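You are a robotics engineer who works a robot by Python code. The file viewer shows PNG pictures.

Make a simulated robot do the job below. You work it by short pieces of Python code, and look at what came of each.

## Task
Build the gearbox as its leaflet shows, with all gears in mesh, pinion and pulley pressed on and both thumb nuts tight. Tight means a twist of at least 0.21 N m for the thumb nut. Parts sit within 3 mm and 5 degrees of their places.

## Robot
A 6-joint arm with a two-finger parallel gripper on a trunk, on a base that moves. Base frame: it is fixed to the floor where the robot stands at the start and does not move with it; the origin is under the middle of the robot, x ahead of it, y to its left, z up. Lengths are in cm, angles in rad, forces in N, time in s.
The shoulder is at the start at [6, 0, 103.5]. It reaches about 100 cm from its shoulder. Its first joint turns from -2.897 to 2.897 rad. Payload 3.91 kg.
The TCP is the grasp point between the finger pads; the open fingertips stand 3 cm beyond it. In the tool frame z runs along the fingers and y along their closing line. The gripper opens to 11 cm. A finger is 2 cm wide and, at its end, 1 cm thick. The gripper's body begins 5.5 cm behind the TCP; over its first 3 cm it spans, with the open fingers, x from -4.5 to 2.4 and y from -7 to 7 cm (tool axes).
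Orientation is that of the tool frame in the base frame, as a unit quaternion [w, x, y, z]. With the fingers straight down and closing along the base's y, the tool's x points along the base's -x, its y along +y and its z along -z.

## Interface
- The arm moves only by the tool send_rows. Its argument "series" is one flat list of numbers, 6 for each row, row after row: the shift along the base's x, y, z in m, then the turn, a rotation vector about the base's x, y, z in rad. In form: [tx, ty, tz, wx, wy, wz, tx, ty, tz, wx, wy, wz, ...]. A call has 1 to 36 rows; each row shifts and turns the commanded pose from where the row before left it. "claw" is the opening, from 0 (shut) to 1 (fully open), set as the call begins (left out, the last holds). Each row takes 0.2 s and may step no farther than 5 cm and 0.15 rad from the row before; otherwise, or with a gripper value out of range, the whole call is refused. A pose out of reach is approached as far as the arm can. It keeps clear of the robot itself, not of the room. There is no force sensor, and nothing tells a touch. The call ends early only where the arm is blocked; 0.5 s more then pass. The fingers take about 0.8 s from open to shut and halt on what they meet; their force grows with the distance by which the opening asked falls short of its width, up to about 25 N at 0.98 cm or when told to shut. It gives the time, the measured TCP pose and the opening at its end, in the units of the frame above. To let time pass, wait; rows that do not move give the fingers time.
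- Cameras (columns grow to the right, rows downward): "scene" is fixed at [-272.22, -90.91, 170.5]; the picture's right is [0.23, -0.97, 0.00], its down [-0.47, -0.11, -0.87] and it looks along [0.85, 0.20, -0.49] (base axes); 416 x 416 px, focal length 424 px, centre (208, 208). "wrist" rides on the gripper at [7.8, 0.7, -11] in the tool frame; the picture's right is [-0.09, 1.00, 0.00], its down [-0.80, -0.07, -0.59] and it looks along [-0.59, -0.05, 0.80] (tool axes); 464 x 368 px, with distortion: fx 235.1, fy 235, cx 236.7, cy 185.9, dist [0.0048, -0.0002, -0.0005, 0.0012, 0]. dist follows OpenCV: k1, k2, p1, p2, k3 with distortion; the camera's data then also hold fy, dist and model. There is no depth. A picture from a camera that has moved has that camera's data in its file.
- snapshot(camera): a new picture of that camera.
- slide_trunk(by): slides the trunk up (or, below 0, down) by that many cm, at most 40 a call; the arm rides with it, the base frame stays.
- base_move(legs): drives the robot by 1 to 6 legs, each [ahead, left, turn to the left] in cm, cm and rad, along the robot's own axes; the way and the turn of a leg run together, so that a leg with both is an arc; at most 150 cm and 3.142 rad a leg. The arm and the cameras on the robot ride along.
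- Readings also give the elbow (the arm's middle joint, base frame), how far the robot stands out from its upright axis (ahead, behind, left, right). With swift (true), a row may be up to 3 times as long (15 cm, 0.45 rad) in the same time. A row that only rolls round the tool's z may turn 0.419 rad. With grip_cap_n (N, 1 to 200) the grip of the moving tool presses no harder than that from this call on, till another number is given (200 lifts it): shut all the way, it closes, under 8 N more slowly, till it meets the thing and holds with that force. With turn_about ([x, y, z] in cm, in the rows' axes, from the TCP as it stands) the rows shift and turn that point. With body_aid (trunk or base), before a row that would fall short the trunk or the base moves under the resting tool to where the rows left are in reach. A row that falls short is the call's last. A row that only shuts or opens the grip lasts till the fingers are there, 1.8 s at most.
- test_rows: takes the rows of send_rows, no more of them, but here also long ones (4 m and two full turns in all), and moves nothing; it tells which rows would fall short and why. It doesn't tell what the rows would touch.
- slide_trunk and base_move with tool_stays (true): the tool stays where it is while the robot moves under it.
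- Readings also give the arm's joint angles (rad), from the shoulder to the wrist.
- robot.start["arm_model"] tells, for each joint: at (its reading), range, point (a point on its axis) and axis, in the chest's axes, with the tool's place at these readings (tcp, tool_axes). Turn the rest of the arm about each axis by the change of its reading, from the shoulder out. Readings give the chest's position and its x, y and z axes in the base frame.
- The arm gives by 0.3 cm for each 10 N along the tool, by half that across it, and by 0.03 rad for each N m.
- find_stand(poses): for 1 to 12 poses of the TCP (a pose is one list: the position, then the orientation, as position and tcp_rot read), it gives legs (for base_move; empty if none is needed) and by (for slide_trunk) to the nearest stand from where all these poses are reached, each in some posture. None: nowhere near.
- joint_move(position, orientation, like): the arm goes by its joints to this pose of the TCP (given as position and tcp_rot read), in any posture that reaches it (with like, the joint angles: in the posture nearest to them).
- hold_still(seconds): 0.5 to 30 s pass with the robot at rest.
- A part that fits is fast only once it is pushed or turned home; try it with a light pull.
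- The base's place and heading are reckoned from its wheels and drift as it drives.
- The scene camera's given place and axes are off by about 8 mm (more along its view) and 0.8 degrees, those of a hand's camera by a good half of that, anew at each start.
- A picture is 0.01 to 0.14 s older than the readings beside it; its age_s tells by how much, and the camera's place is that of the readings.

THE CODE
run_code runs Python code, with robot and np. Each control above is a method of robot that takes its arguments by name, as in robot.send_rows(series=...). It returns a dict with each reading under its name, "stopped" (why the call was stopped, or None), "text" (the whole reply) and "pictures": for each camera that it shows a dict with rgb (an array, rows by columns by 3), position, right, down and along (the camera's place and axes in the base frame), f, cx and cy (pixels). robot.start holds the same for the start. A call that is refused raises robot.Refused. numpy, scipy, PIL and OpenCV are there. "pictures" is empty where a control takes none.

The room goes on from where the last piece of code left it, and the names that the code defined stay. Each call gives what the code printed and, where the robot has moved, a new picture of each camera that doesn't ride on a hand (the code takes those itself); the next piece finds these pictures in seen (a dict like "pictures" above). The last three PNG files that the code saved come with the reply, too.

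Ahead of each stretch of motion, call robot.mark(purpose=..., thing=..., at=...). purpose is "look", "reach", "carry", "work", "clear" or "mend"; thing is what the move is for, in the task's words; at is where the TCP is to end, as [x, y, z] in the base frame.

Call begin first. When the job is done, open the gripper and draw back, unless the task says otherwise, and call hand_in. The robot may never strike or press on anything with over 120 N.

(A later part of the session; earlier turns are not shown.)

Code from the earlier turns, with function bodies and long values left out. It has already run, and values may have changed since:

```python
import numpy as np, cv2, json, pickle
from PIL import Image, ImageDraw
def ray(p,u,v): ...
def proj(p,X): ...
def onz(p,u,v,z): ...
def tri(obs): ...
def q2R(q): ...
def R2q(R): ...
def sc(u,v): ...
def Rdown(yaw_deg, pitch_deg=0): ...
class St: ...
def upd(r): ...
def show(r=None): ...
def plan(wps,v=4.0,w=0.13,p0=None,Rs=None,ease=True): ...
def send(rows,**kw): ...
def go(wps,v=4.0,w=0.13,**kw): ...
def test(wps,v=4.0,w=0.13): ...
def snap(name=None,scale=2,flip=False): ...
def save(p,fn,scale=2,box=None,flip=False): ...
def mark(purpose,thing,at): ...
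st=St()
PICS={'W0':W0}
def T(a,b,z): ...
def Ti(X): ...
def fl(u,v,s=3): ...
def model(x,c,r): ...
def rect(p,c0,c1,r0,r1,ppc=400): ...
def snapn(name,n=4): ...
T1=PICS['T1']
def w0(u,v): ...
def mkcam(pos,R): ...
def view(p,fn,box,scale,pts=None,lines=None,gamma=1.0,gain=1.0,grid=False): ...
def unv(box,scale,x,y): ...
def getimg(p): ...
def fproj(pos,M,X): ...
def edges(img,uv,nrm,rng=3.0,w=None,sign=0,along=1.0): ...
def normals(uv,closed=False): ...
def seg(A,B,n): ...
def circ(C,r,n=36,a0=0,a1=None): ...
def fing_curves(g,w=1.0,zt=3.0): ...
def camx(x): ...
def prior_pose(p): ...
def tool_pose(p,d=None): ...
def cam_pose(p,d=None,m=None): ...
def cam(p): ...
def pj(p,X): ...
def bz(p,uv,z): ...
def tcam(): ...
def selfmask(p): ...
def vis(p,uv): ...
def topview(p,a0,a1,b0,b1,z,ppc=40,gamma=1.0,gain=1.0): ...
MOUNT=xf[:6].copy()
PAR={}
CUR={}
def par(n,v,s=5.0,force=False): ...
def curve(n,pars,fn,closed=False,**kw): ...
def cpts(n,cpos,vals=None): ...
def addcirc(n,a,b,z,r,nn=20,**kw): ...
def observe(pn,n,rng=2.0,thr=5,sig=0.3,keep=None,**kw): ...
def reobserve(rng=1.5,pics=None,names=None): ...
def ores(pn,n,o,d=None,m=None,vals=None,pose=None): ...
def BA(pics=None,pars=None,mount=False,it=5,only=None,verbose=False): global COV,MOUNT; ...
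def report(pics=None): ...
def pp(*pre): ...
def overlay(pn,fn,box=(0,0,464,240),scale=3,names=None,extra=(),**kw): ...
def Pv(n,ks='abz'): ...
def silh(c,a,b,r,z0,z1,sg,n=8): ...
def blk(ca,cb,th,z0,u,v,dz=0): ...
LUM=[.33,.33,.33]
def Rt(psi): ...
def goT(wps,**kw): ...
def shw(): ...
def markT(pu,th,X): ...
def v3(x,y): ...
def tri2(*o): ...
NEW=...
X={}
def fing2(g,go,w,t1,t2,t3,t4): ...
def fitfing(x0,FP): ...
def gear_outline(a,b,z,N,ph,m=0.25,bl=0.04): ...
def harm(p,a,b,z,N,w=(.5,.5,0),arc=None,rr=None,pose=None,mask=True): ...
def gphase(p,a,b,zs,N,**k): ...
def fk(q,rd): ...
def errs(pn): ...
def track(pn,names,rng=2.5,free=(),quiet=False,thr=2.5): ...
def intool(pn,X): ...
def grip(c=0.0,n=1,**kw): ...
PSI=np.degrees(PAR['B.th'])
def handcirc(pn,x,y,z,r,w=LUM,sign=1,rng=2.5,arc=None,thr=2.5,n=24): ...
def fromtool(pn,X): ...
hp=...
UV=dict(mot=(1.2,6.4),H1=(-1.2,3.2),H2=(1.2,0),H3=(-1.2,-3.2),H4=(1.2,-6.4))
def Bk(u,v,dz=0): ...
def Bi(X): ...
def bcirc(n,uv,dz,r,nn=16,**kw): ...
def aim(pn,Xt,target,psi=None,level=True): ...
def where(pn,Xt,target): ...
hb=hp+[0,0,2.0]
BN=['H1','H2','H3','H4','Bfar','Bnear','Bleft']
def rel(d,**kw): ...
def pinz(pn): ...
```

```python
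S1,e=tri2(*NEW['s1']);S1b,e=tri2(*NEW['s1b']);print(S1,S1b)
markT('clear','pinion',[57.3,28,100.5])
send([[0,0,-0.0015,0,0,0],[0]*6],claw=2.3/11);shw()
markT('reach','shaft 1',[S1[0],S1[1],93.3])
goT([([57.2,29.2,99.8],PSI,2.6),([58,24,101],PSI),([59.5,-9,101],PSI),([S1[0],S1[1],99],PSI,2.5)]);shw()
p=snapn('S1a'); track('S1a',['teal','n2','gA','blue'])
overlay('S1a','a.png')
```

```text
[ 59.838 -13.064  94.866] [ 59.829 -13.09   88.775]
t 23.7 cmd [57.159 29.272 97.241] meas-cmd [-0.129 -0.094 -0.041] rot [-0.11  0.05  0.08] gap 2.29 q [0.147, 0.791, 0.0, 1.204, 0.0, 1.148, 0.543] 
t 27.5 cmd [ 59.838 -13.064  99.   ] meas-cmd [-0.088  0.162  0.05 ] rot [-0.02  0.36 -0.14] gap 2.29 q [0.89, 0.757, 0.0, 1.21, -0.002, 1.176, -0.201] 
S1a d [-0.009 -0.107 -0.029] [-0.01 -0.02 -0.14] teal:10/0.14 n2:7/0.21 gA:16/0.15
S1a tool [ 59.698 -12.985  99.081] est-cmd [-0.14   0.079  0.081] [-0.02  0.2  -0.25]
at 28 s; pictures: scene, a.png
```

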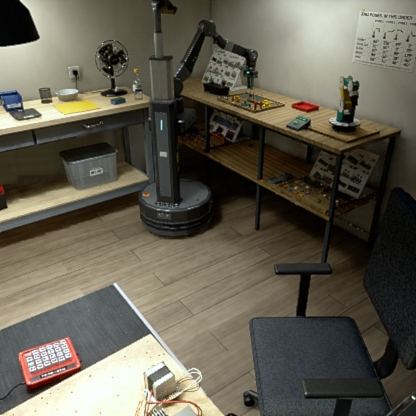

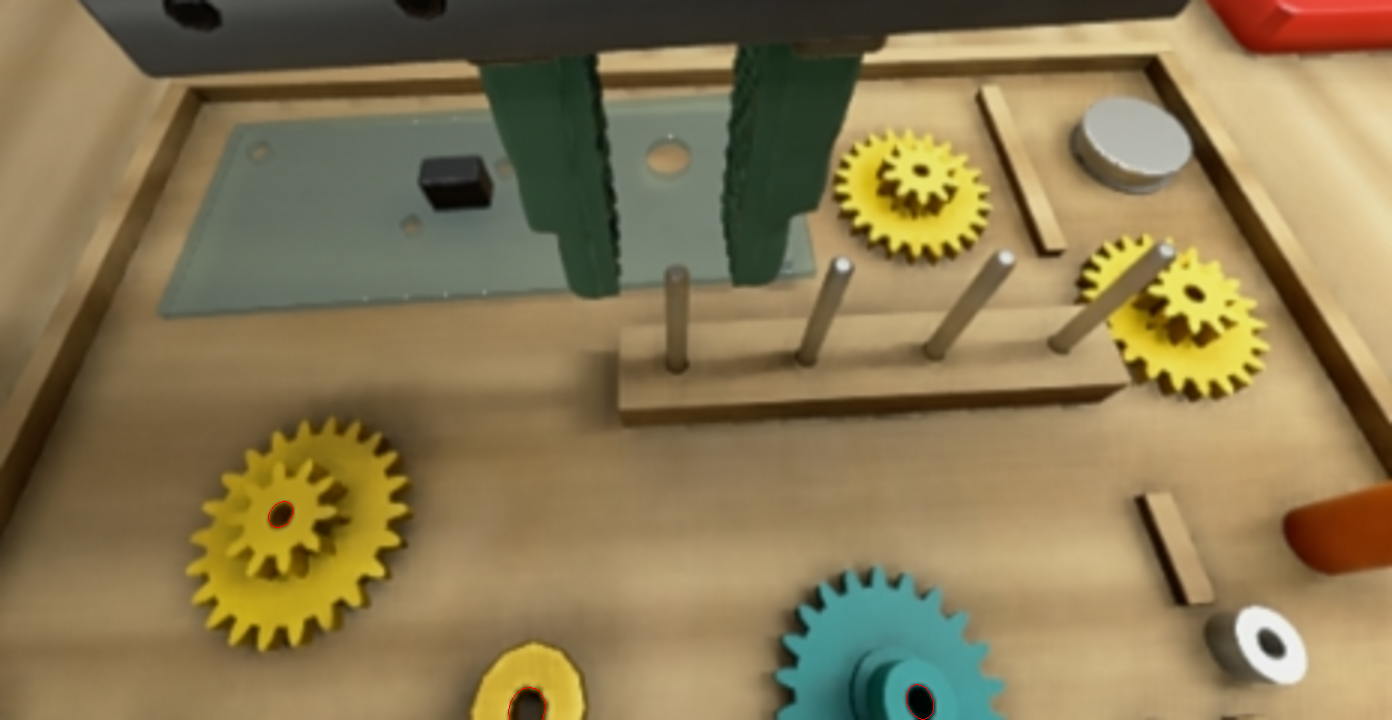

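```python
NEW.update({'gB':[('T1',fl(879,526)),('S1a',v3(921,170))],'gC':[('T1',fl(1067,606)),('S1a',v3(1194,293))],'white':[('T1',fl(1099,817)),('S1a',v3(1271,642))],
's2':[('T1',fl(821,578)),('S1a',v3(843,265))]})
for k in['gB','gC','white','s2']:
    X[k],e=tri2(*NEW[k]);print(k,X[k],np.round(e,2))
addcirc('gB',*bz(T1,NEW['gB'][0][1],88.9)[:2],'gA.z','gA.r',16,w=LUM,sign=1)
addcirc('gC',*bz(T1,NEW['gC'][0][1],88.9)[:2],'gA.z','gA.r',16,w=LUM,sign=1)
addcirc('white',*X['white'],0.3,16,w=LUM,sign=1)
par('S.r',0.25,0.05);par('S.z',94.85,0.3);par('S.rt',0.17,0.1)
def addshaft(n,a,b,zp='S.z',z0=89.3,z1=94.3,r='S.r',rt='S.rt'):
    par(n+'.a',a,force=True);par(n+'.b',b,force=True)
    for sg,k in((1,'L'),(-1,'R')):
        curve(n+k,[n+'.a',n+'.b',r],lambda c,a,b,r,sg=sg:silh(c,a,b,r,z0,z1,sg,10))
    addcirc(n+'T',n+'.a',n+'.b',zp,rt,12,w=[0,0,1],sign=-1)
for i,(x,y) in enumerate([(677,272),(843,265),(1005,258),(1165,250)]):
    Q=bz(PICS['S1a'],v3(x,y),94.85);print(Q);addshaft(f's{i+1}',Q[0],Q[1])
for pn in['T1','S1a']:
    for n in['gB','gC','white']: observe(pn,n,2.5,thr=2.5)
for pn,ss in[('T1','12'),('P1','1'),('S1a','1234')]:
    for i in ss:
        for k in 'LRT':
            if (pn,i,k)!=('S1a','1','T'): observe(pn,'s'+i+k,1.5,thr=3,sig=0.5)
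for i in range(2): BA(mount=True); reobserve(1.5)
BA(mount=True);report(['T1','P1','S1a']);pp('s','S','g','wh','bl','red');print(MOUNT)
overlay('S1a','a.png',(50,90,270,220),7)
```

```text
gB [ 65.705 -22.031  89.99 ] [0.02 0.02]
gC [ 60.895 -29.913  89.176] [0. 0.]
white [ 51.774 -27.725  88.294] [0.01 0.01]
s2 [ 59.75  -17.084  94.846] [0.02 0.02]
[ 59.83  -13.105  94.85 ]
[ 59.75  -17.102  94.85 ]
[ 59.677 -21.066  94.85 ]
[ 59.636 -25.054  94.85 ]
T1 d [ 0.001  0.046 -0.01 ] [-0.    0.02 -0.07] Bfar:3/0.06 Bright:12/0.09 gA:16/0.15 w1:24/0.14 n1:16/0.16 n2:16/0.16 red:16/0.18 pin:16/0.24 teal:16/0.16 blue:16/0.08 w2:24/0.09 gB:16/0.23 gC:9/0.23 white:16/0.25 s1L:10/0.10 s1R:10/0.16 s1T:12/0.15 s2L:10/0.07 s2R:10/0.05 s2T:12/0.23
P1 d [ 0.045  0.047 -0.054] [ 0.02 -0.03  0.01] pin:16/0.13 teal:16/0.09 blue:16/0.06 w2:24/0.13 gA:10/0.11 n2:16/0.33 red:16/0.07 s1L:10/0.10 s1R:6/0.15 s1T:12/0.15
S1a d [-0.005 -0.066 -0.008] [-0.02 -0.02 -0.07] teal:9/0.12 n2:7/0.21 gA:16/0.16 gB:16/0.23 gC:16/0.14 white:16/0.18 s1L:10/0.28 s1R:10/0.19 s2L:10/0.07 s2R:10/0.08 s2T:12/0.10 s3L:10/0.06 s3R:10/0.09 s3T:12/0.17 s4L:9/0.09 s4R:9/0.50 s4T:12/0.14
gA.a=56.382(0.035)  gA.b=-2.132(0.029)  gA.z=88.864(0.061)  gA.r=0.311(0.003)  red.a=49.981(0.035)  red.b=-5.401(0.031)  red.z=90.435(0.063)  red.r=0.319(0.003)  blue.a=49.634(0.045)  blue.b=-24.649(0.067)  blue.z=89.369(0.078)  blue.r=0.290(0.009)  gB.a=66.531(0.060)  gB.b=-22.540(0.057)  gC.a=61.083(0.056)  gC.b=-30.167(0.072)  white.a=51.778(0.048)  white.b=-27.748(0.092)  white.z=88.229(0.119)  white.r=0.306(0.007)  S.r=0.289(0.004)  S.z=94.877(0.063)  S.rt=0.158(0.007)  s1.a=59.845(0.041)  s1.b=-13.054(0.038)  s2.a=59.776(0.049)  s2.b=-17.056(0.046)  s3.a=59.711(0.051)  s3.b=-21.051(0.058)  s4.a=59.639(0.053)  s4.b=-25.039(0.070)
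[-0.031 -0.133  0.167  0.003 -0.003  0.   ]
at 28 s; pictures: a.png
```

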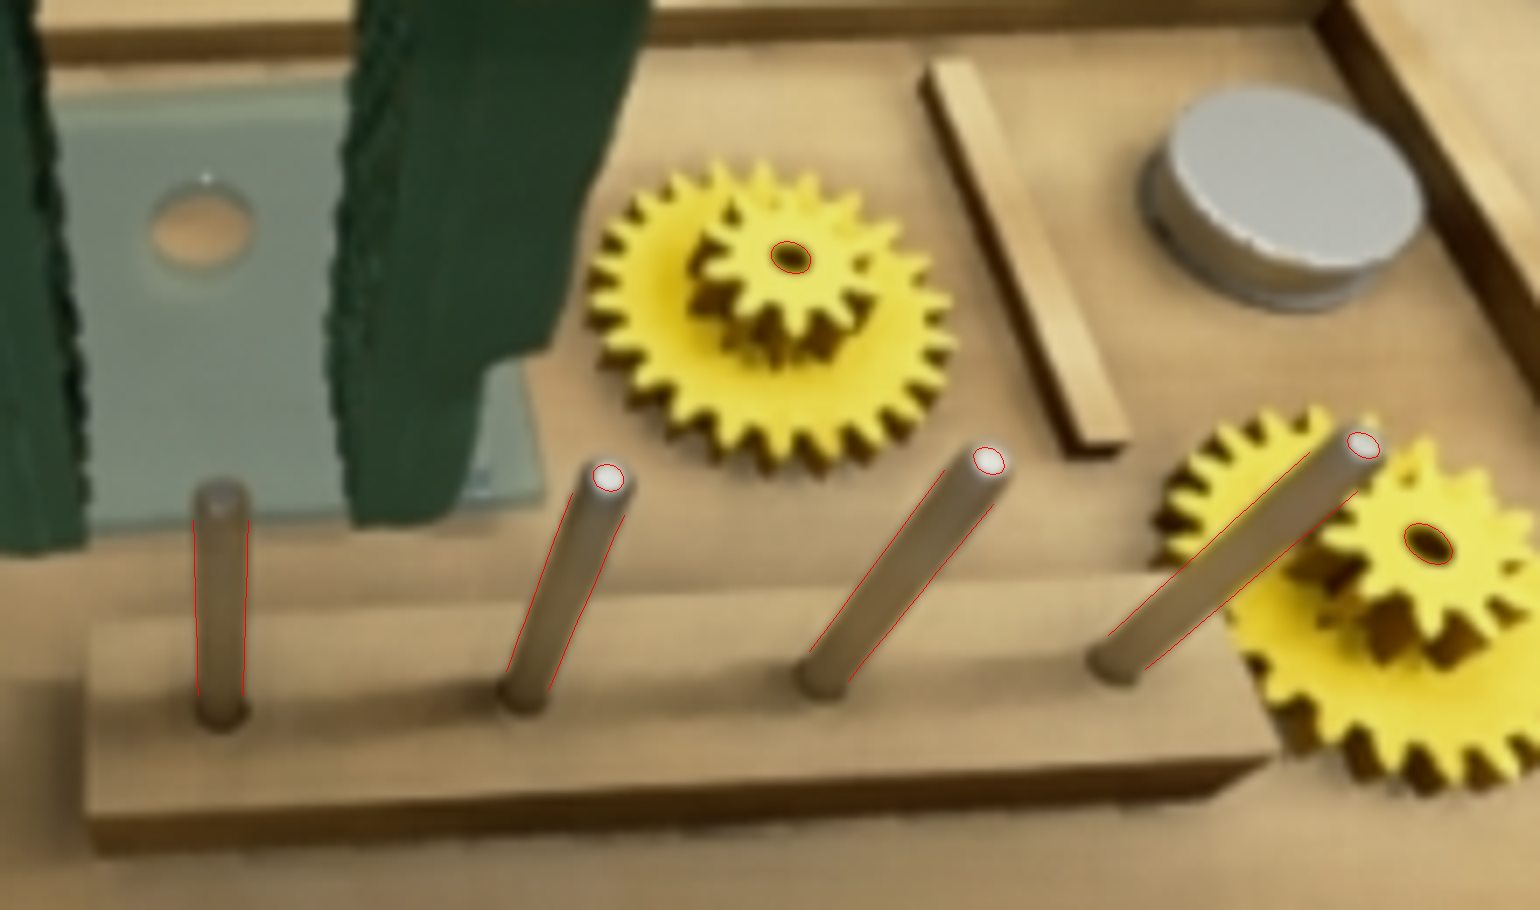

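```python
TR=['gA','gB','gC','white','teal','n2','blue','red']
def shn(*ii): return [f's{i}{k}' for i in ii for k in 'LRT']
P,R=aim('S1a',[0,0,0],[*Pv('s1','ab'),93.4],PSI)
goT([(P,R)],v=2.2);shw()
p=snapn('S1b'); track('S1b',['gA','gB','gC']+shn(2,3,4),rng=2)
print(intool('S1b',[*Pv('s1','ab'),PAR['S.z']]),intool('S1b',[*Pv('s1','ab'),87.5]))
overlay('S1b','a.png',extra=[circ([*Pv('s1','ab'),PAR['S.z']],0.17)])
```

```text
t 28.5 cmd [ 59.982 -13.174  93.298] meas-cmd [-0.074  0.118  0.062] rot [-0.34  0.08  0.04] gap 2.29 q [0.892, 0.833, 0.0, 1.258, -0.007, 1.045, -0.209] 
S1b d [-0.058 -0.017 -0.087] [-0.02  0.02 -0.  ] gA:16/0.16 gB:16/0.13 gC:16/0.19 s2R:9/0.42 s2T:9/0.29 s3L:10/0.14 s3R:10/0.14 s3T:12/0.25 s4L:10/0.08 s4R:8/0.09 s4T:9/0.72
S1b tool [ 59.809 -13.102  93.305] est-cmd [-0.173  0.072  0.007] [-0.34  0.08  0.07]
[-0.041  0.038 -1.572] [-0.026  0.079  5.804]
at 29 s; pictures: scene, a.png
```

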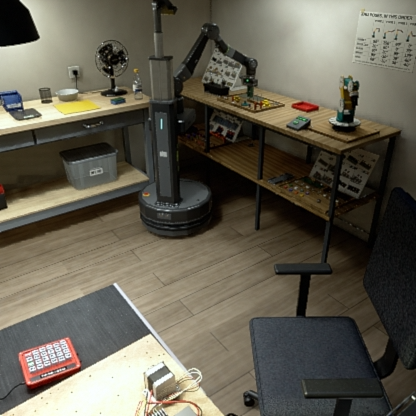

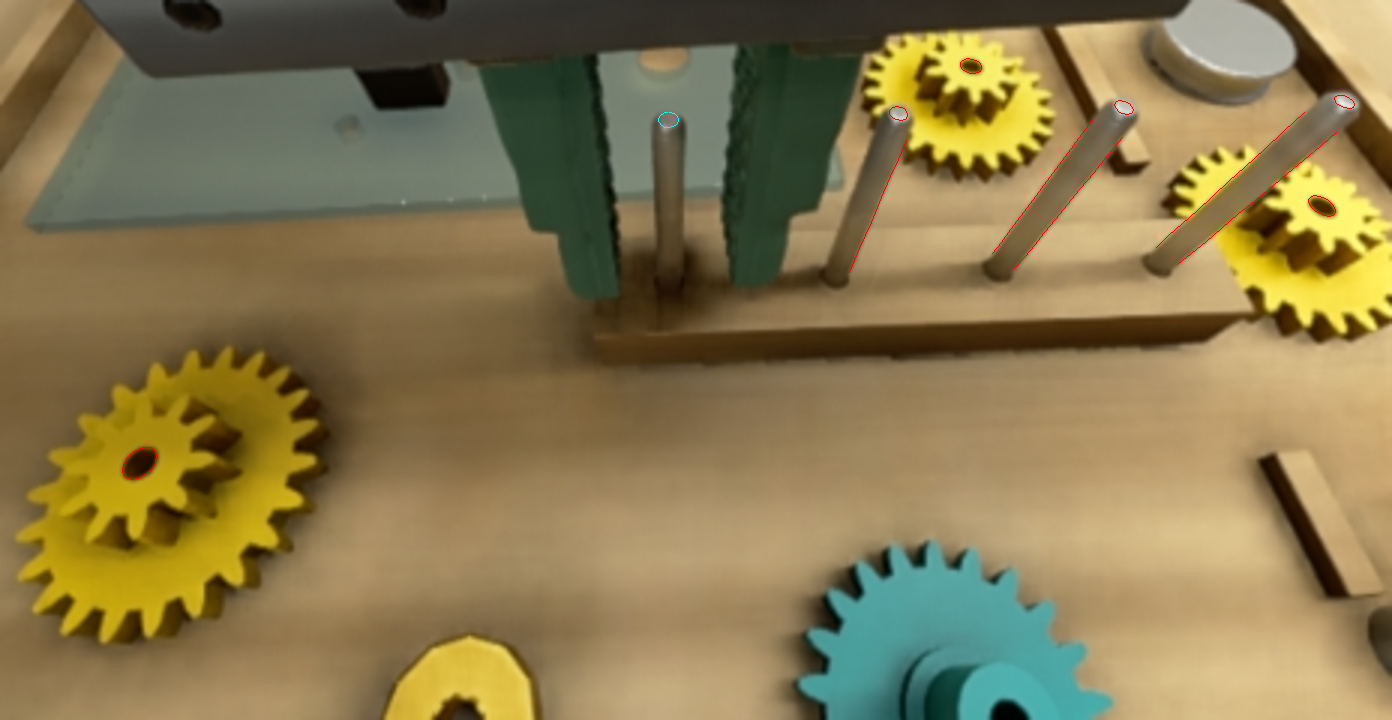

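```python
grip(0)
p=snapn('S1c'); track('S1c',['gA','gB','gC']+shn(2,3,4),rng=2)
print(intool('S1c',[*Pv('s1','ab'),PAR['S.z']]),intool('S1c',[*Pv('s1','ab'),87.5]))
H=Bk(*UV['H1']);markT('carry','shaft 1',[H[0],H[1],97.5])
c=Ti(st.p)
goT([([c[0],c[1],95.7],None,1.2),([c[0],c[1]+1,99],PSI),([59.5,-4,102],PSI),([58.2,13,103],PSI),([57,21,102.5],PSI),([H[0],H[1],101],PSI,3)]);shw()
p=snapn('S1d'); track('S1d',BN)
overlay('S1d','a.png',gamma=0.7);view(PICS['S1d'],'b.png',(210,90,270,225),8,gamma=0.7)
```

```text
t 29.5 cmd [ 59.982 -13.174  93.298] meas-cmd [-0.066  0.125  0.062] rot [0.02 0.1  0.04] gap 0.51 q [0.894, 0.833, 0.0, 1.258, 0.0, 1.045, -0.213] 
S1c d [-0.042 -0.002 -0.033] [-0.09 -0.05  0.01] gA:16/0.24 gB:16/0.13 gC:16/0.26 s2L:9/0.11 s2R:8/0.08 s2T:12/0.38 s3L:10/0.09 s3R:10/0.15 s3T:12/0.27 s4L:10/0.10 s4R:9/0.19 s4T:8/0.64
S1c tool [ 59.817 -13.095  93.308] est-cmd [-0.166  0.079  0.01 ] [-0.06 -0.01  0.09]
[-0.036  0.039 -1.568] [-0.009  0.044  5.808]
t 34.1 cmd [ 55.005  26.074 101.   ] meas-cmd [0.001 0.21  0.23 ] rot [-0.25  0.02 -0.14] gap 0.51 q [0.173, 0.681, 0.0, 1.278, -0.003, 1.183, 0.515] 
S1d d [-0.003 -0.039 -0.019] [0.01 0.01 0.03] H1:16/0.24 H2:16/0.12 H3:16/0.10 H4:16/0.14 Bfar:14/0.10 Bnear:24/0.26 Bleft:12/0.09
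S1d tool [ 54.994  26.237 101.199] est-cmd [-0.011  0.163  0.199] [-0.18 -0.02 -0.02]
at 34 s; pictures: scene, a.png, b.png
```

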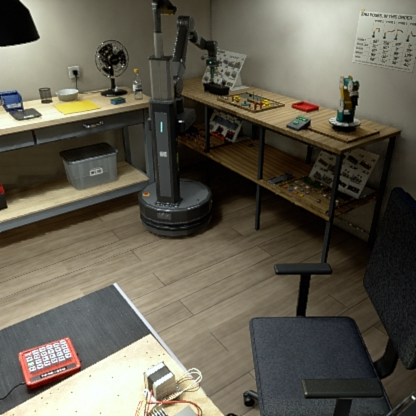

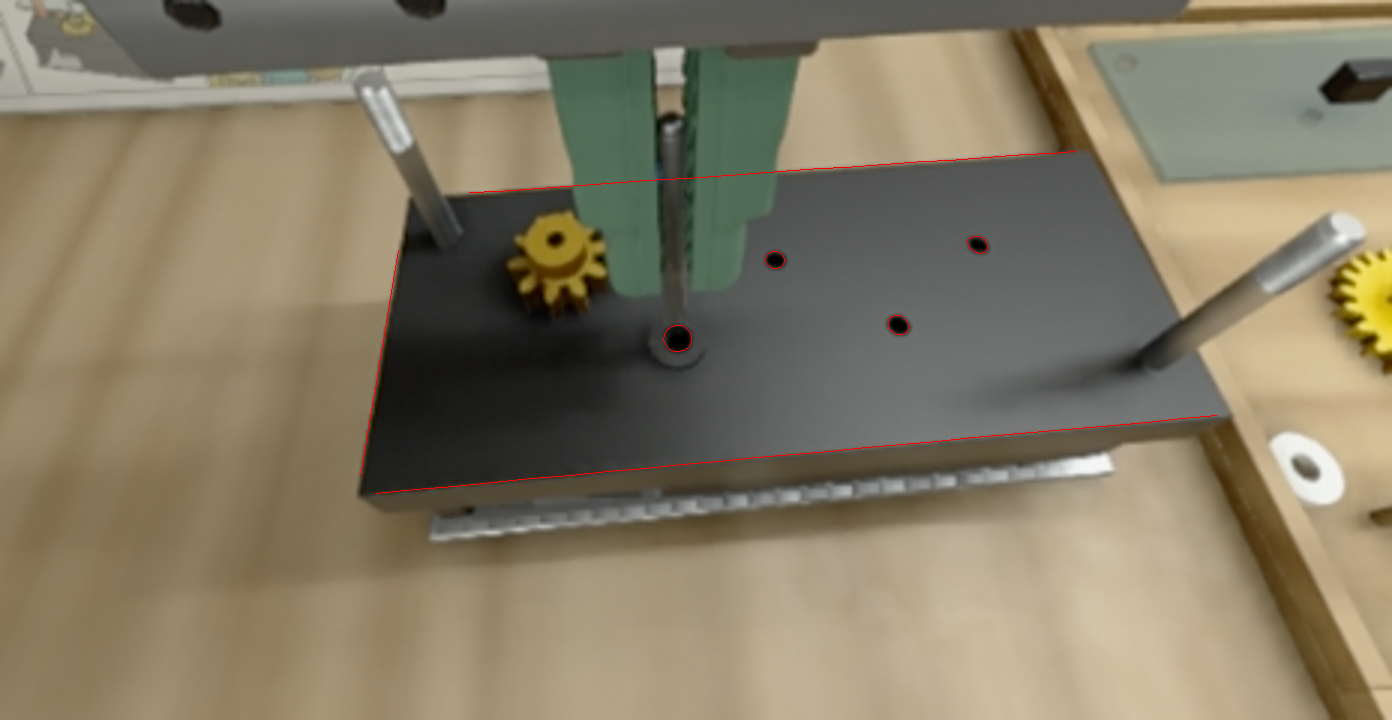

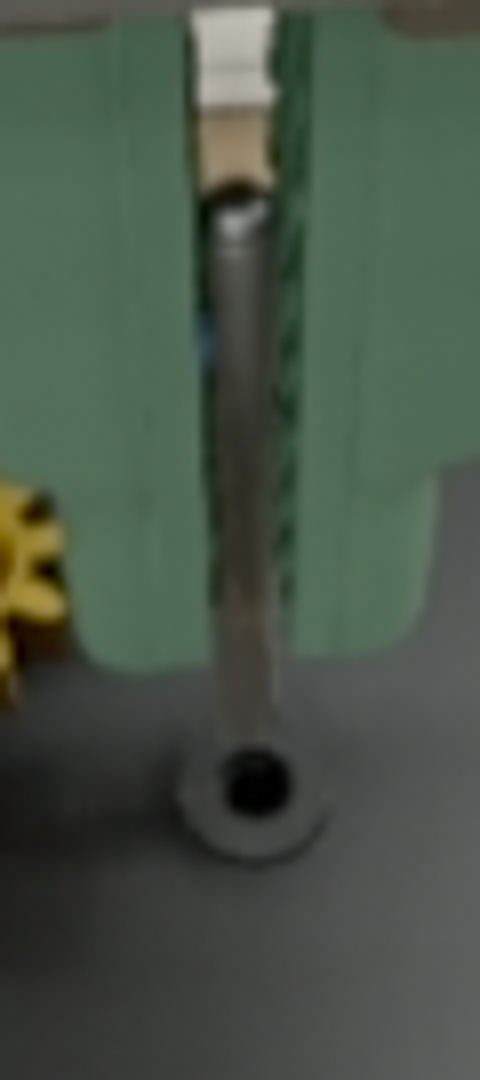

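```python
def hstack(ims,fn):
    W=sum(i.width for i in ims);Hh=max(i.height for i in ims);o=Image.new('RGB',(W,Hh));x=0
    for i in ims: o.paste(i,(x,0));x+=i.width
    o.save(fn)
def enh(p,box,sc,lines=None):
    I=getimg(p);c=I[box[1]:box[3],box[0]:box[2]];lo,hi=np.percentile(c,2),np.percentile(c,98)
    m=c.mean(2,keepdims=True);q={'img':np.clip((I.mean(2,keepdims=True)+2.5*(I-I.mean(2,keepdims=True))-lo)/(hi-lo),0,1)*255}
    return view(q,None,box,sc,lines=lines)
tp=lambda X:fproj(*tcam(),np.array(X,float))
LS=[tp(circ([-0.036,0,-1.57],0.17))]+[tp(circ([-0.01,0,z],0.28,12,-1.5,1.5)) for z in(5.5,6.0,6.5)]
hstack([view(PICS['S1c'],None,(225,180,255,215),12,gamma=0.7,lines=LS),view(PICS['S1d'],None,(225,180,255,215),12,gamma=0.7,lines=LS),enh(PICS['S1d'],(222,115,255,150),14),enh(PICS['S1d'],(222,115,255,150),14,LS)],'a.png')
```

```text
at 34 s; pictures: a.png
```

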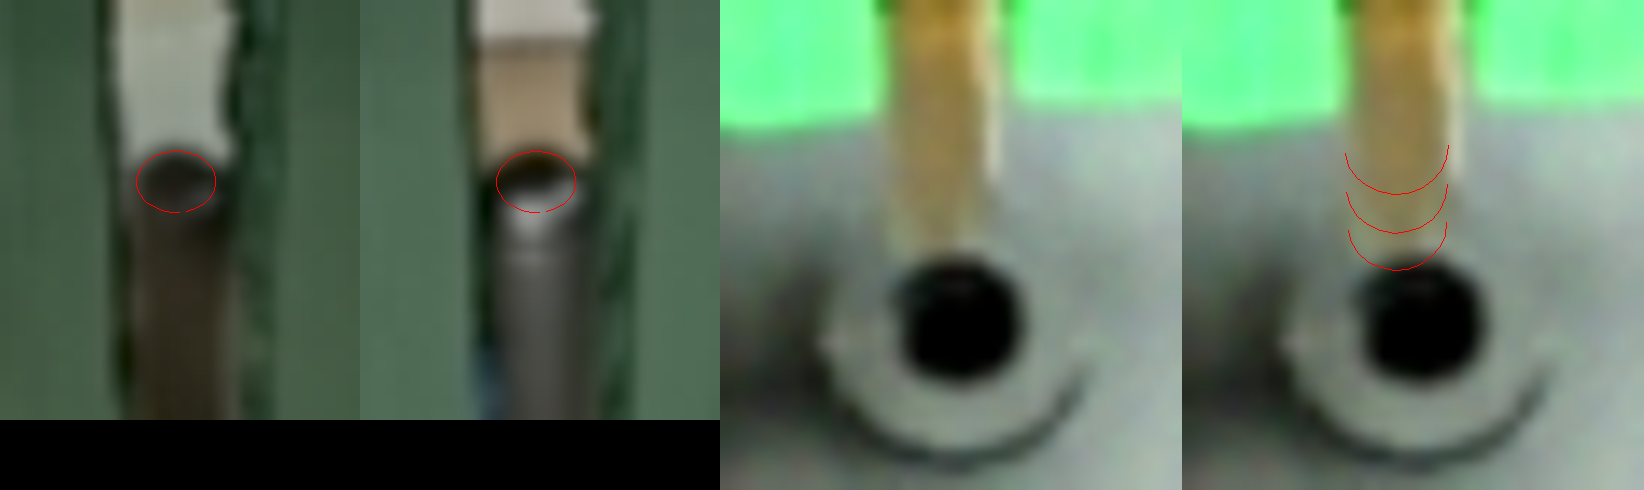

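```python
tip=np.array([-0.01,0,6.43])
P,R=aim('S1d',tip,Bk(*UV['H1'],0.5),PSI);goT([(P,R)],v=1);shw()
BN1=['H2','H3','H4','Bfar','Bnear','Bleft']
p=snapn('S1e'); track('S1e',BN1);where('S1e',tip,Bk(*UV['H1'],0))
hstack([enh(p,(218,110,258,150),14),enh(p,(218,110,258,150),14,LS+[pj(p,circ(Bk(*UV['H1'],0.35),0.39))])],'a.png')
```

```text
t 34.8 cmd [55.007 25.912 99.663] meas-cmd [0.129 0.114 0.227] rot [-0.43  0.01 -0.16] gap 0.51 q [0.175, 0.696, 0.0, 1.293, -0.003, 1.152, 0.511] 
S1e d [-0.063 -0.017  0.055] [-0.    0.02  0.04] H2:5/0.09 H3:16/0.10 H4:16/0.11 Bfar:13/0.11 Bnear:24/0.23 Bleft:12/0.09
S1e tool [55.017 26.065 99.884] est-cmd [0.01  0.154 0.221] [-0.35 -0.04 -0.07]
S1e part-target [ 0.024 -0.028  0.522]
at 35 s; pictures: scene, a.png
```

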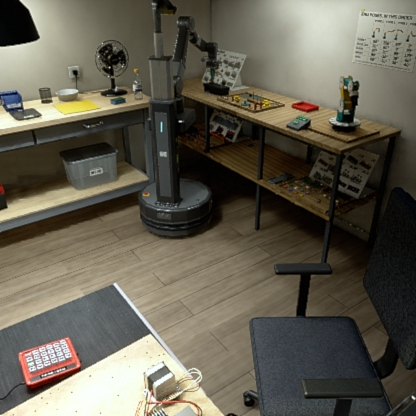

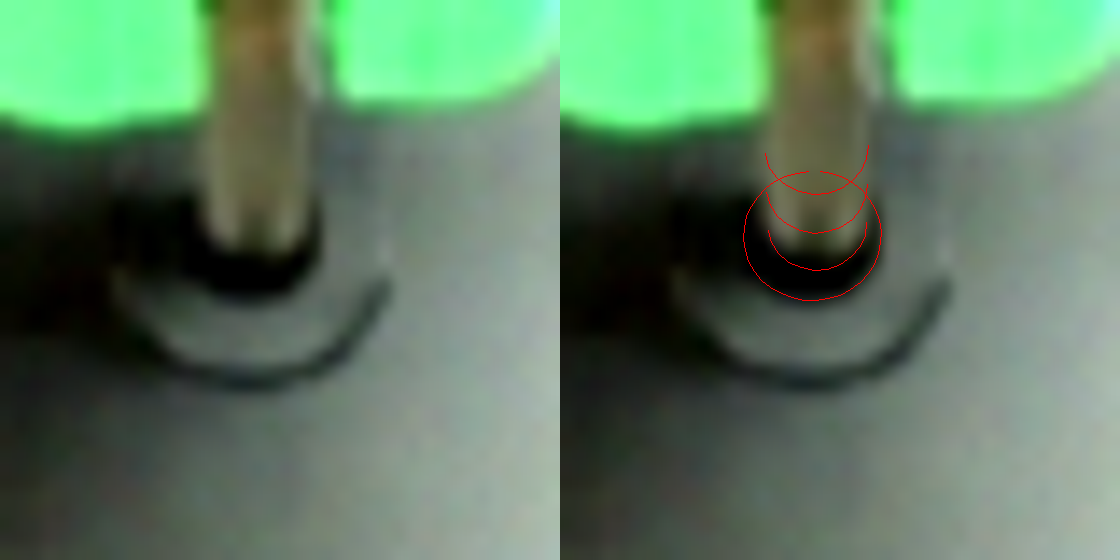

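```python
markT('work','shaft 1',[55.0,26.05,97.4])
rel([-0.02,0.025,-1.2],v=0.4)
p=snapn('S1f'); track('S1f',BN1);d=where('S1f',tip,Bk(*UV['H1'],0))
if d[2]<-0.45:
    rel([0,0,-1.2],v=0.4)
    p=snapn('S1g'); track('S1g',BN1);d=where('S1g',tip,Bk(*UV['H1'],0))
view(p,'a.png',(150,80,330,240),5,gamma=0.7,lines=LS)
```

```text
t 36.2 cmd [54.987 25.937 98.463] meas-cmd [0.002 0.2   0.057] rot [-0.14 -0.13 -0.05] gap 0.51 q [0.175, 0.71, 0.0, 1.312, -0.002, 1.115, 0.511] 
S1f d [ 0.039 -0.088  0.048] [-0.    0.01  0.03] H3:16/0.10 H4:16/0.16 Bfar:13/0.11 Bnear:24/0.19 Bleft:12/0.08
S1f tool [54.969 26.063 98.575] est-cmd [-0.017  0.126  0.112] [-0.13 -0.19 -0.04]
S1f part-target [-0.007 -0.006 -0.787]
t 37.2 cmd [54.987 25.937 97.263] meas-cmd [0.021 0.085 0.107] rot [-0.14 -0.13 -0.05] gap 0.51 q [0.175, 0.726, 0.0, 1.323, -0.002, 1.087, 0.511] 
S1g d [ 0.025 -0.027 -0.025] [0.01 0.03 0.08] H3:16/0.18 H4:16/0.14 Bfar:13/0.20 Bnear:24/0.24 Bleft:12/0.11
S1g tool [54.972 26.068 97.371] est-cmd [-0.015  0.132  0.108] [-0.14 -0.16 -0.02]
S1g part-target [-0.008 -0.002 -1.991]
at 37 s; pictures: scene, a.png
```

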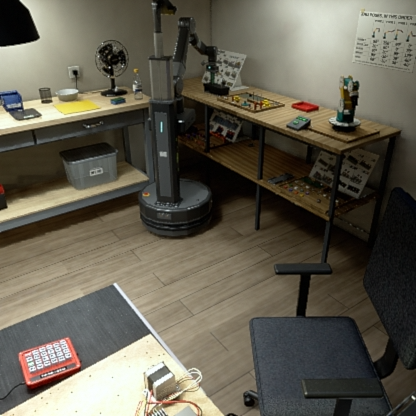

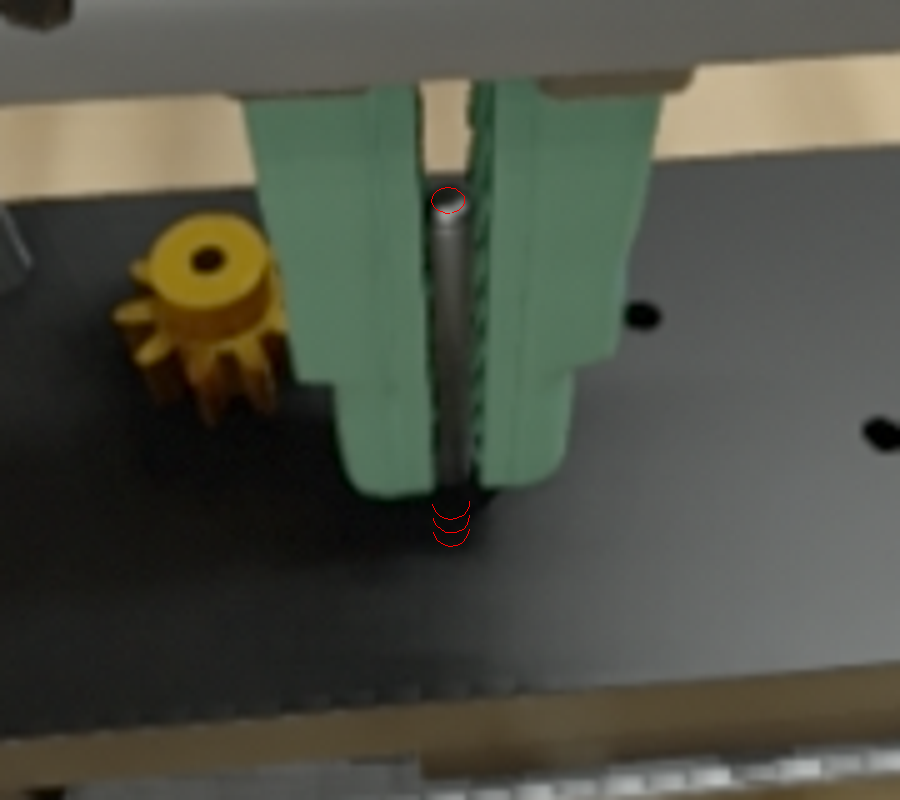

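```python
rel([0,0,-0.6],v=0.3)
p=snapn('S1h'); track('S1h',BN1);d=where('S1h',tip,Bk(*UV['H1'],0))
view(p,'a.png',(150,80,330,240),5,gamma=0.7,lines=LS)
```

```text
t 37.8 cmd [54.987 25.937 96.663] meas-cmd [-0.055  0.112  0.537] rot [-0.02 -0.45 -0.05] gap 0.51 q [0.175, 0.728, 0.0, 1.328, -0.002, 1.077, 0.511] 
S1h d [ 0.026 -0.04  -0.017] [0.01 0.02 0.03] H3:16/0.15 H4:16/0.12 Bfar:13/0.16 Bnear:24/0.21 Bleft:12/0.09
S1h tool [54.941 26.052 97.218] est-cmd [-0.046  0.116  0.555] [ 0.03 -0.44  0.01]
S1h part-target [-0.007  0.001 -2.144]
at 38 s; pictures: scene, a.png
```

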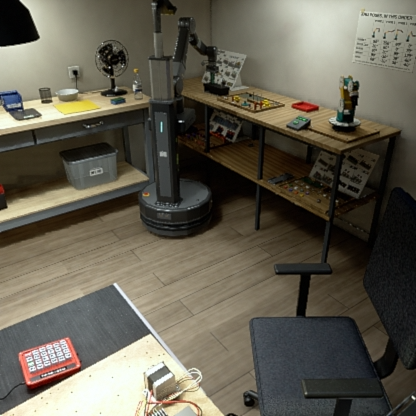

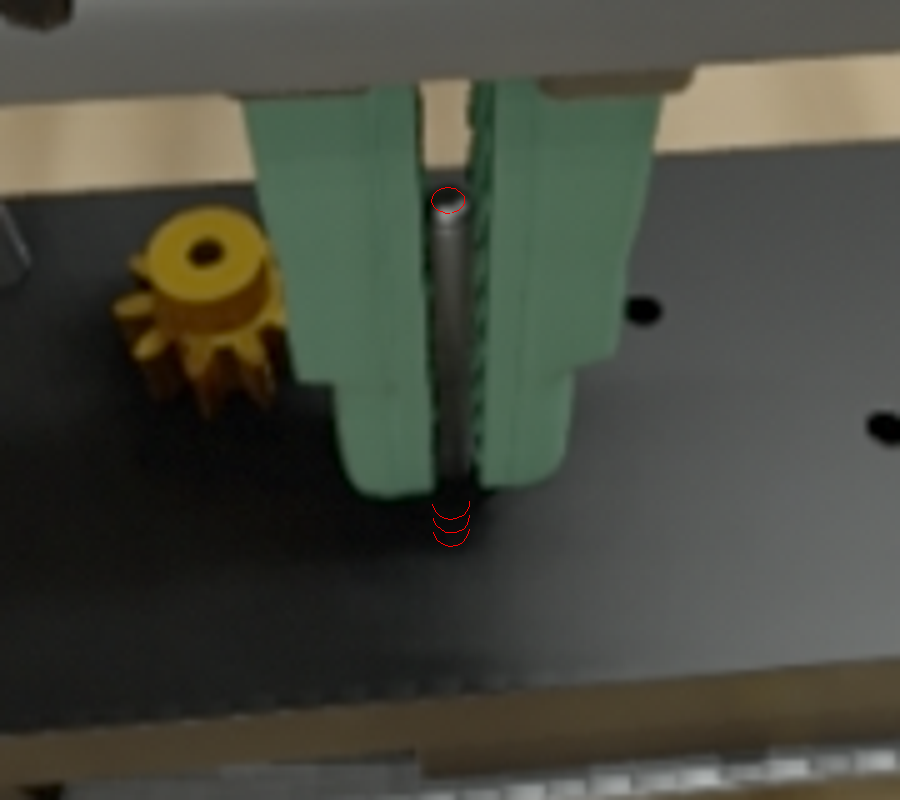

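```python
rel([0,0,-0.4],v=0.4)
p=snapn('S1i'); track('S1i',BN1);d=where('S1i',tip,Bk(*UV['H1'],0));a=view(p,None,(215,175,265,225),8,gamma=0.7,lines=LS)
rel([0,0,1.05],v=0.6)
p=snapn('S1j'); track('S1j',BN1);d=where('S1j',tip,Bk(*UV['H1'],0));b=view(p,None,(215,175,265,225),8,gamma=0.7,lines=LS)
hstack([a,b],'a.png')
```

```text
t 38.2 cmd [54.987 25.937 96.263] meas-cmd [-0.04   0.125  0.927] rot [-0.16 -0.38 -0.05] gap 0.51 q [0.175, 0.73, 0.0, 1.325, -0.002, 1.08, 0.511] 
S1i d [ 0.023 -0.039 -0.019] [0.03 0.02 0.01] H3:16/0.14 H4:16/0.16 Bfar:13/0.14 Bnear:24/0.22 Bleft:12/0.10
S1i tool [54.95  26.066 97.211] est-cmd [-0.036  0.129  0.948] [-0.07 -0.38 -0.01]
S1i part-target [-0.005  0.004 -2.151]
t 38.9 cmd [54.987 25.937 97.313] meas-cmd [-0.013  0.109 -0.063] rot [-0.03 -0.08 -0.05] gap 0.51 q [0.176, 0.726, 0.0, 1.323, 0.002, 1.087, 0.508] 
S1j d [ 0.048 -0.053 -0.004] [0.   0.03 0.05] H3:16/0.14 H4:16/0.11 Bfar:13/0.17 Bnear:24/0.21 Bleft:12/0.10
S1j tool [54.984 26.048 97.258] est-cmd [-0.002  0.112 -0.055] [-0.01 -0.1  -0.01]
S1j part-target [-0.002 -0.007 -2.104]
at 39 s; pictures: scene, a.png
```

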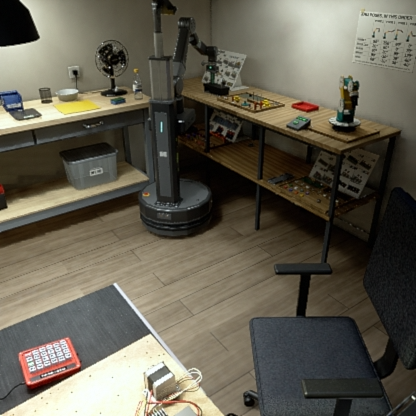

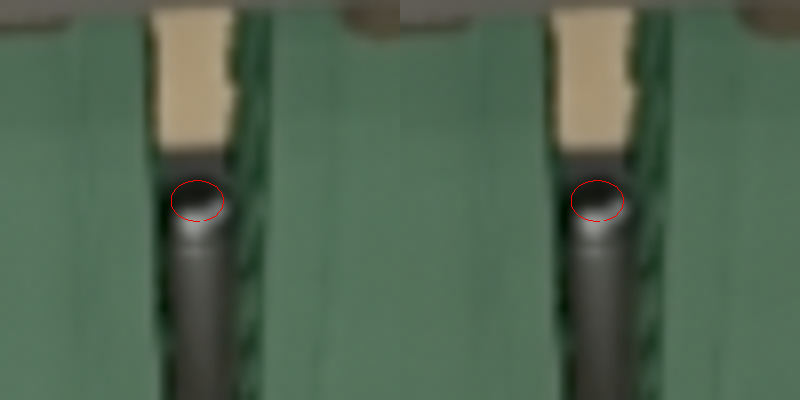

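```python
def release(thing,gap,dz=-0.2,up=102.8):
    c=Ti(st.p);markT('clear',thing,[c[0],c[1],up])
    if dz: send([[0,0,dz/100,0,0,0]])
    send([[0]*6],claw=gap/11)
def fetch_shaft(i,first):
    n=f's{i}';S=Pv(n,'ab');c=Ti(st.p)
    markT('reach',f'shaft {i}',[S[0],S[1],93.35])
    goT(first+[([S[0]+0.15,S[1]+3.5,101.5],PSI),([S[0]+0.15,S[1]-0.08,98.6],PSI,2.5)]);shw()
    pn=f'S{i}a';snapn(pn);names=['gA','gB','gC','white','teal']+shn(*range(i+1,5))
    track(pn,names+[n+'L',n+'R'],rng=2.5)
    P,R=aim(pn,[0,0,0],[*S,93.35],PSI);goT([(P,R)],v=2.2);shw()
    pn=f'S{i}b';snapn(pn);track(pn,['gA','gB','gC']+shn(*range(i+1,5)),rng=2)
    a=intool(pn,[*S,PAR['S.z']]);print(a,intool(pn,[*S,86.87]))
    overlay(pn,'a.png',extra=[circ([*S,PAR['S.z']],0.17)])
    return a
release('shaft 1',2.0)
c=Ti(st.p)
a=fetch_shaft(2,[([c[0],c[1],102.3],PSI,2.6),([56.3,23,103.8],PSI),([58,12,104],PSI)])
```

```text
t 44.3 cmd [ 59.926 -17.136  98.6  ] meas-cmd [-0.149  0.069 -0.1  ] rot [ 0.25 -0.02 -0.03] gap 2.0 q [0.96, 0.791, 0.0, 1.166, 0.002, 1.183, -0.276] 
S2a d [-0.001  0.037  0.025] [-0.05 -0.    0.02] gA:16/0.11 gC:16/0.19 white:16/0.13 s3L:10/0.36 s3R:10/0.12 s3T:12/0.31 s4L:9/0.41 s4R:9/0.12 s4T:12/0.25 s2L:10/0.34 s2R:10/0.18
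S2a tool [ 59.797 -17.006  98.536] est-cmd [-0.128  0.13  -0.064] [ 0.13 -0.1   0.  ]
t 45.3 cmd [ 59.904 -17.186  93.414] meas-cmd [-0.059 -0.007 -0.014] rot [ 0.35 -0.02 -0.03] gap 2.0 q [0.962, 0.855, 0.0, 1.206, 0.002, 1.077, -0.278] 
S2b d [ 0.003 -0.003 -0.027] [-0.08 -0.01  0.01] gC:16/0.17 s3L:3/0.01 s3R:9/0.08 s3T:12/0.19 s4L:9/0.26 s4R:9/0.09 s4T:12/0.67
S2b tool [ 59.809 -17.13   93.393] est-cmd [-0.095  0.056 -0.021] [ 0.28 -0.12 -0.03]
[ 0.031  0.078 -1.484] [0.034 0.058 6.523]
at 45 s; pictures: scene, a.png
```

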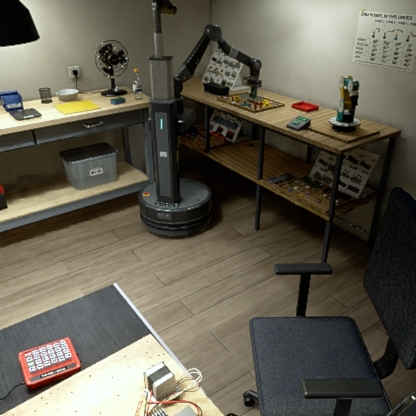

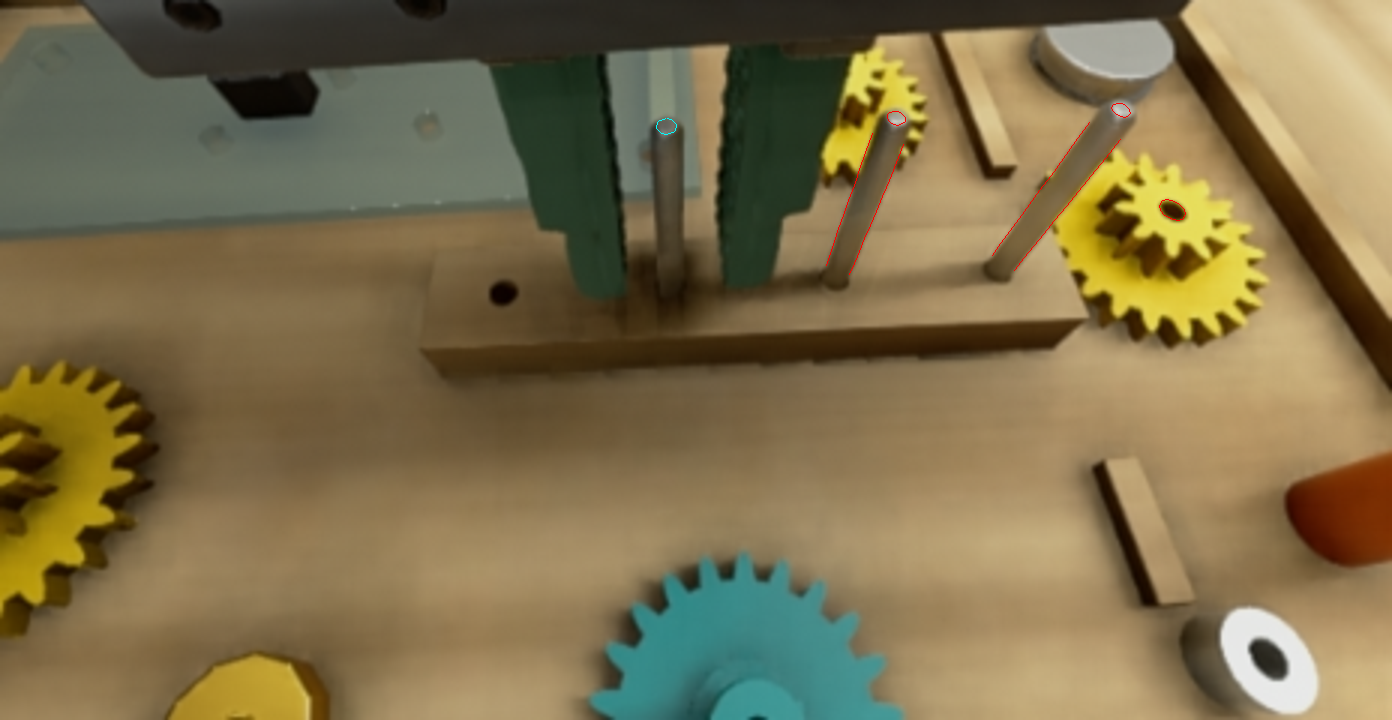

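```python
def carry_shaft(i,via):
    n=f's{i}';S=Pv(n,'ab');grip(0)
    pn=f'S{i}c';snapn(pn);track(pn,['gA','gB','gC']+shn(*range(i+1,5))+[k for k in CUR if k.startswith('rh')],rng=2)
    top=intool(pn,[*S,PAR['S.z']]);tip=intool(pn,[*S,PAR['S.z']-8.0]);print(top,tip);tip[1]=0;top[1]=0
    H=Bk(*UV[f'H{i}']);markT('carry',f'shaft {i}',[H[0],H[1],97.3]);c=Ti(st.p)
    goT([([c[0],c[1],95.8],None,1.25),([c[0],c[1]+1,99],PSI),([59.5,c[1]+9,102],PSI)]+via+[([H[0]+tip[0],H[1]-0.13,H[2]+tip[2]+0.55],PSI,1.5)]);shw()
    pn=f'S{i}d';p=snapn(pn);track(pn,[f'H{j}' for j in range(i+1,5)]+['Bfar','Bnear','Bleft','Bright']+XTRA);where(pn,tip,H)
    LS=[tp(circ(top,0.17)),tp(circ(tip-[0,0,0.2],0.28,12,-1.5,1.5)),pj(p,circ(H,0.3))]
    overlay(pn,'a.png',gamma=0.7)
    hstack([view(PICS[f'S{i}c'],None,(222,178,258,218),12,gamma=0.7,lines=LS),view(p,None,(222,178,258,218),12,gamma=0.7,lines=LS),enh(p,(222,110,258,150),12),enh(p,(222,110,258,150),12,LS)],'b.png')
    return top,tip
bcirc('pinI',UV['mot'],2.19,0.25,w=LUM,sign=1);XTRA=['pinI']
for pn in['S1d','S1e','S1f','S1g','S1h','S1j']: observe(pn,'pinI',2,thr=2.5)
BA([],['pinI.dz','pinI.r']);pp('pinI')
top,tip=carry_shaft(2,[([58.3,13,102.5],PSI),([57.5,21.5,101.5],PSI)])
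```

```text
pinI.dz=2.191(0.012)  pinI.r=0.253(0.005)
t 46.3 cmd [ 59.904 -17.186  93.414] meas-cmd [-0.025  0.153  0.026] rot [-0.1   0.18 -0.03] gap 0.54 q [0.958, 0.857, 0.0, 1.204, -0.007, 1.082, -0.271] 
S2c d [-0.011 -0.028 -0.01 ] [-0.05  0.    0.02] gB:5/0.11 gC:16/0.14 s3L:10/0.14 s3R:10/0.51 s3T:12/0.17 s4L:9/0.21 s4R:10/0.21 s4T:12/0.57
S2c tool [ 59.843 -17.074  93.44 ] est-cmd [-0.061  0.112  0.026] [-0.12  0.15 -0.03]
[ 0.074  0.014 -1.437] [0.039 0.048 6.563]
t 50.2 cmd [ 57.518  22.802 100.045] meas-cmd [-0.067  0.139  0.015] rot [ 0.04 -0.11 -0.03] gap 0.54 q [0.248, 0.714, 0.0, 1.258, 0.002, 1.168, 0.438] 
S2d d [-0.051 -0.055 -0.071] [ 0.01  0.   -0.01] H3:16/0.17 H4:16/0.12 Bfar:15/0.10 Bnear:24/0.39 Bleft:12/0.09 Bright:12/0.39 pinI:16/0.17
S2d tool [ 57.367  22.874 100.038] est-cmd [-0.151  0.072 -0.007] [ 0.13 -0.14 -0.03]
S2d part-target [-0.135 -0.044  0.543]
at 50 s; pictures: scene, a.png, b.png
```

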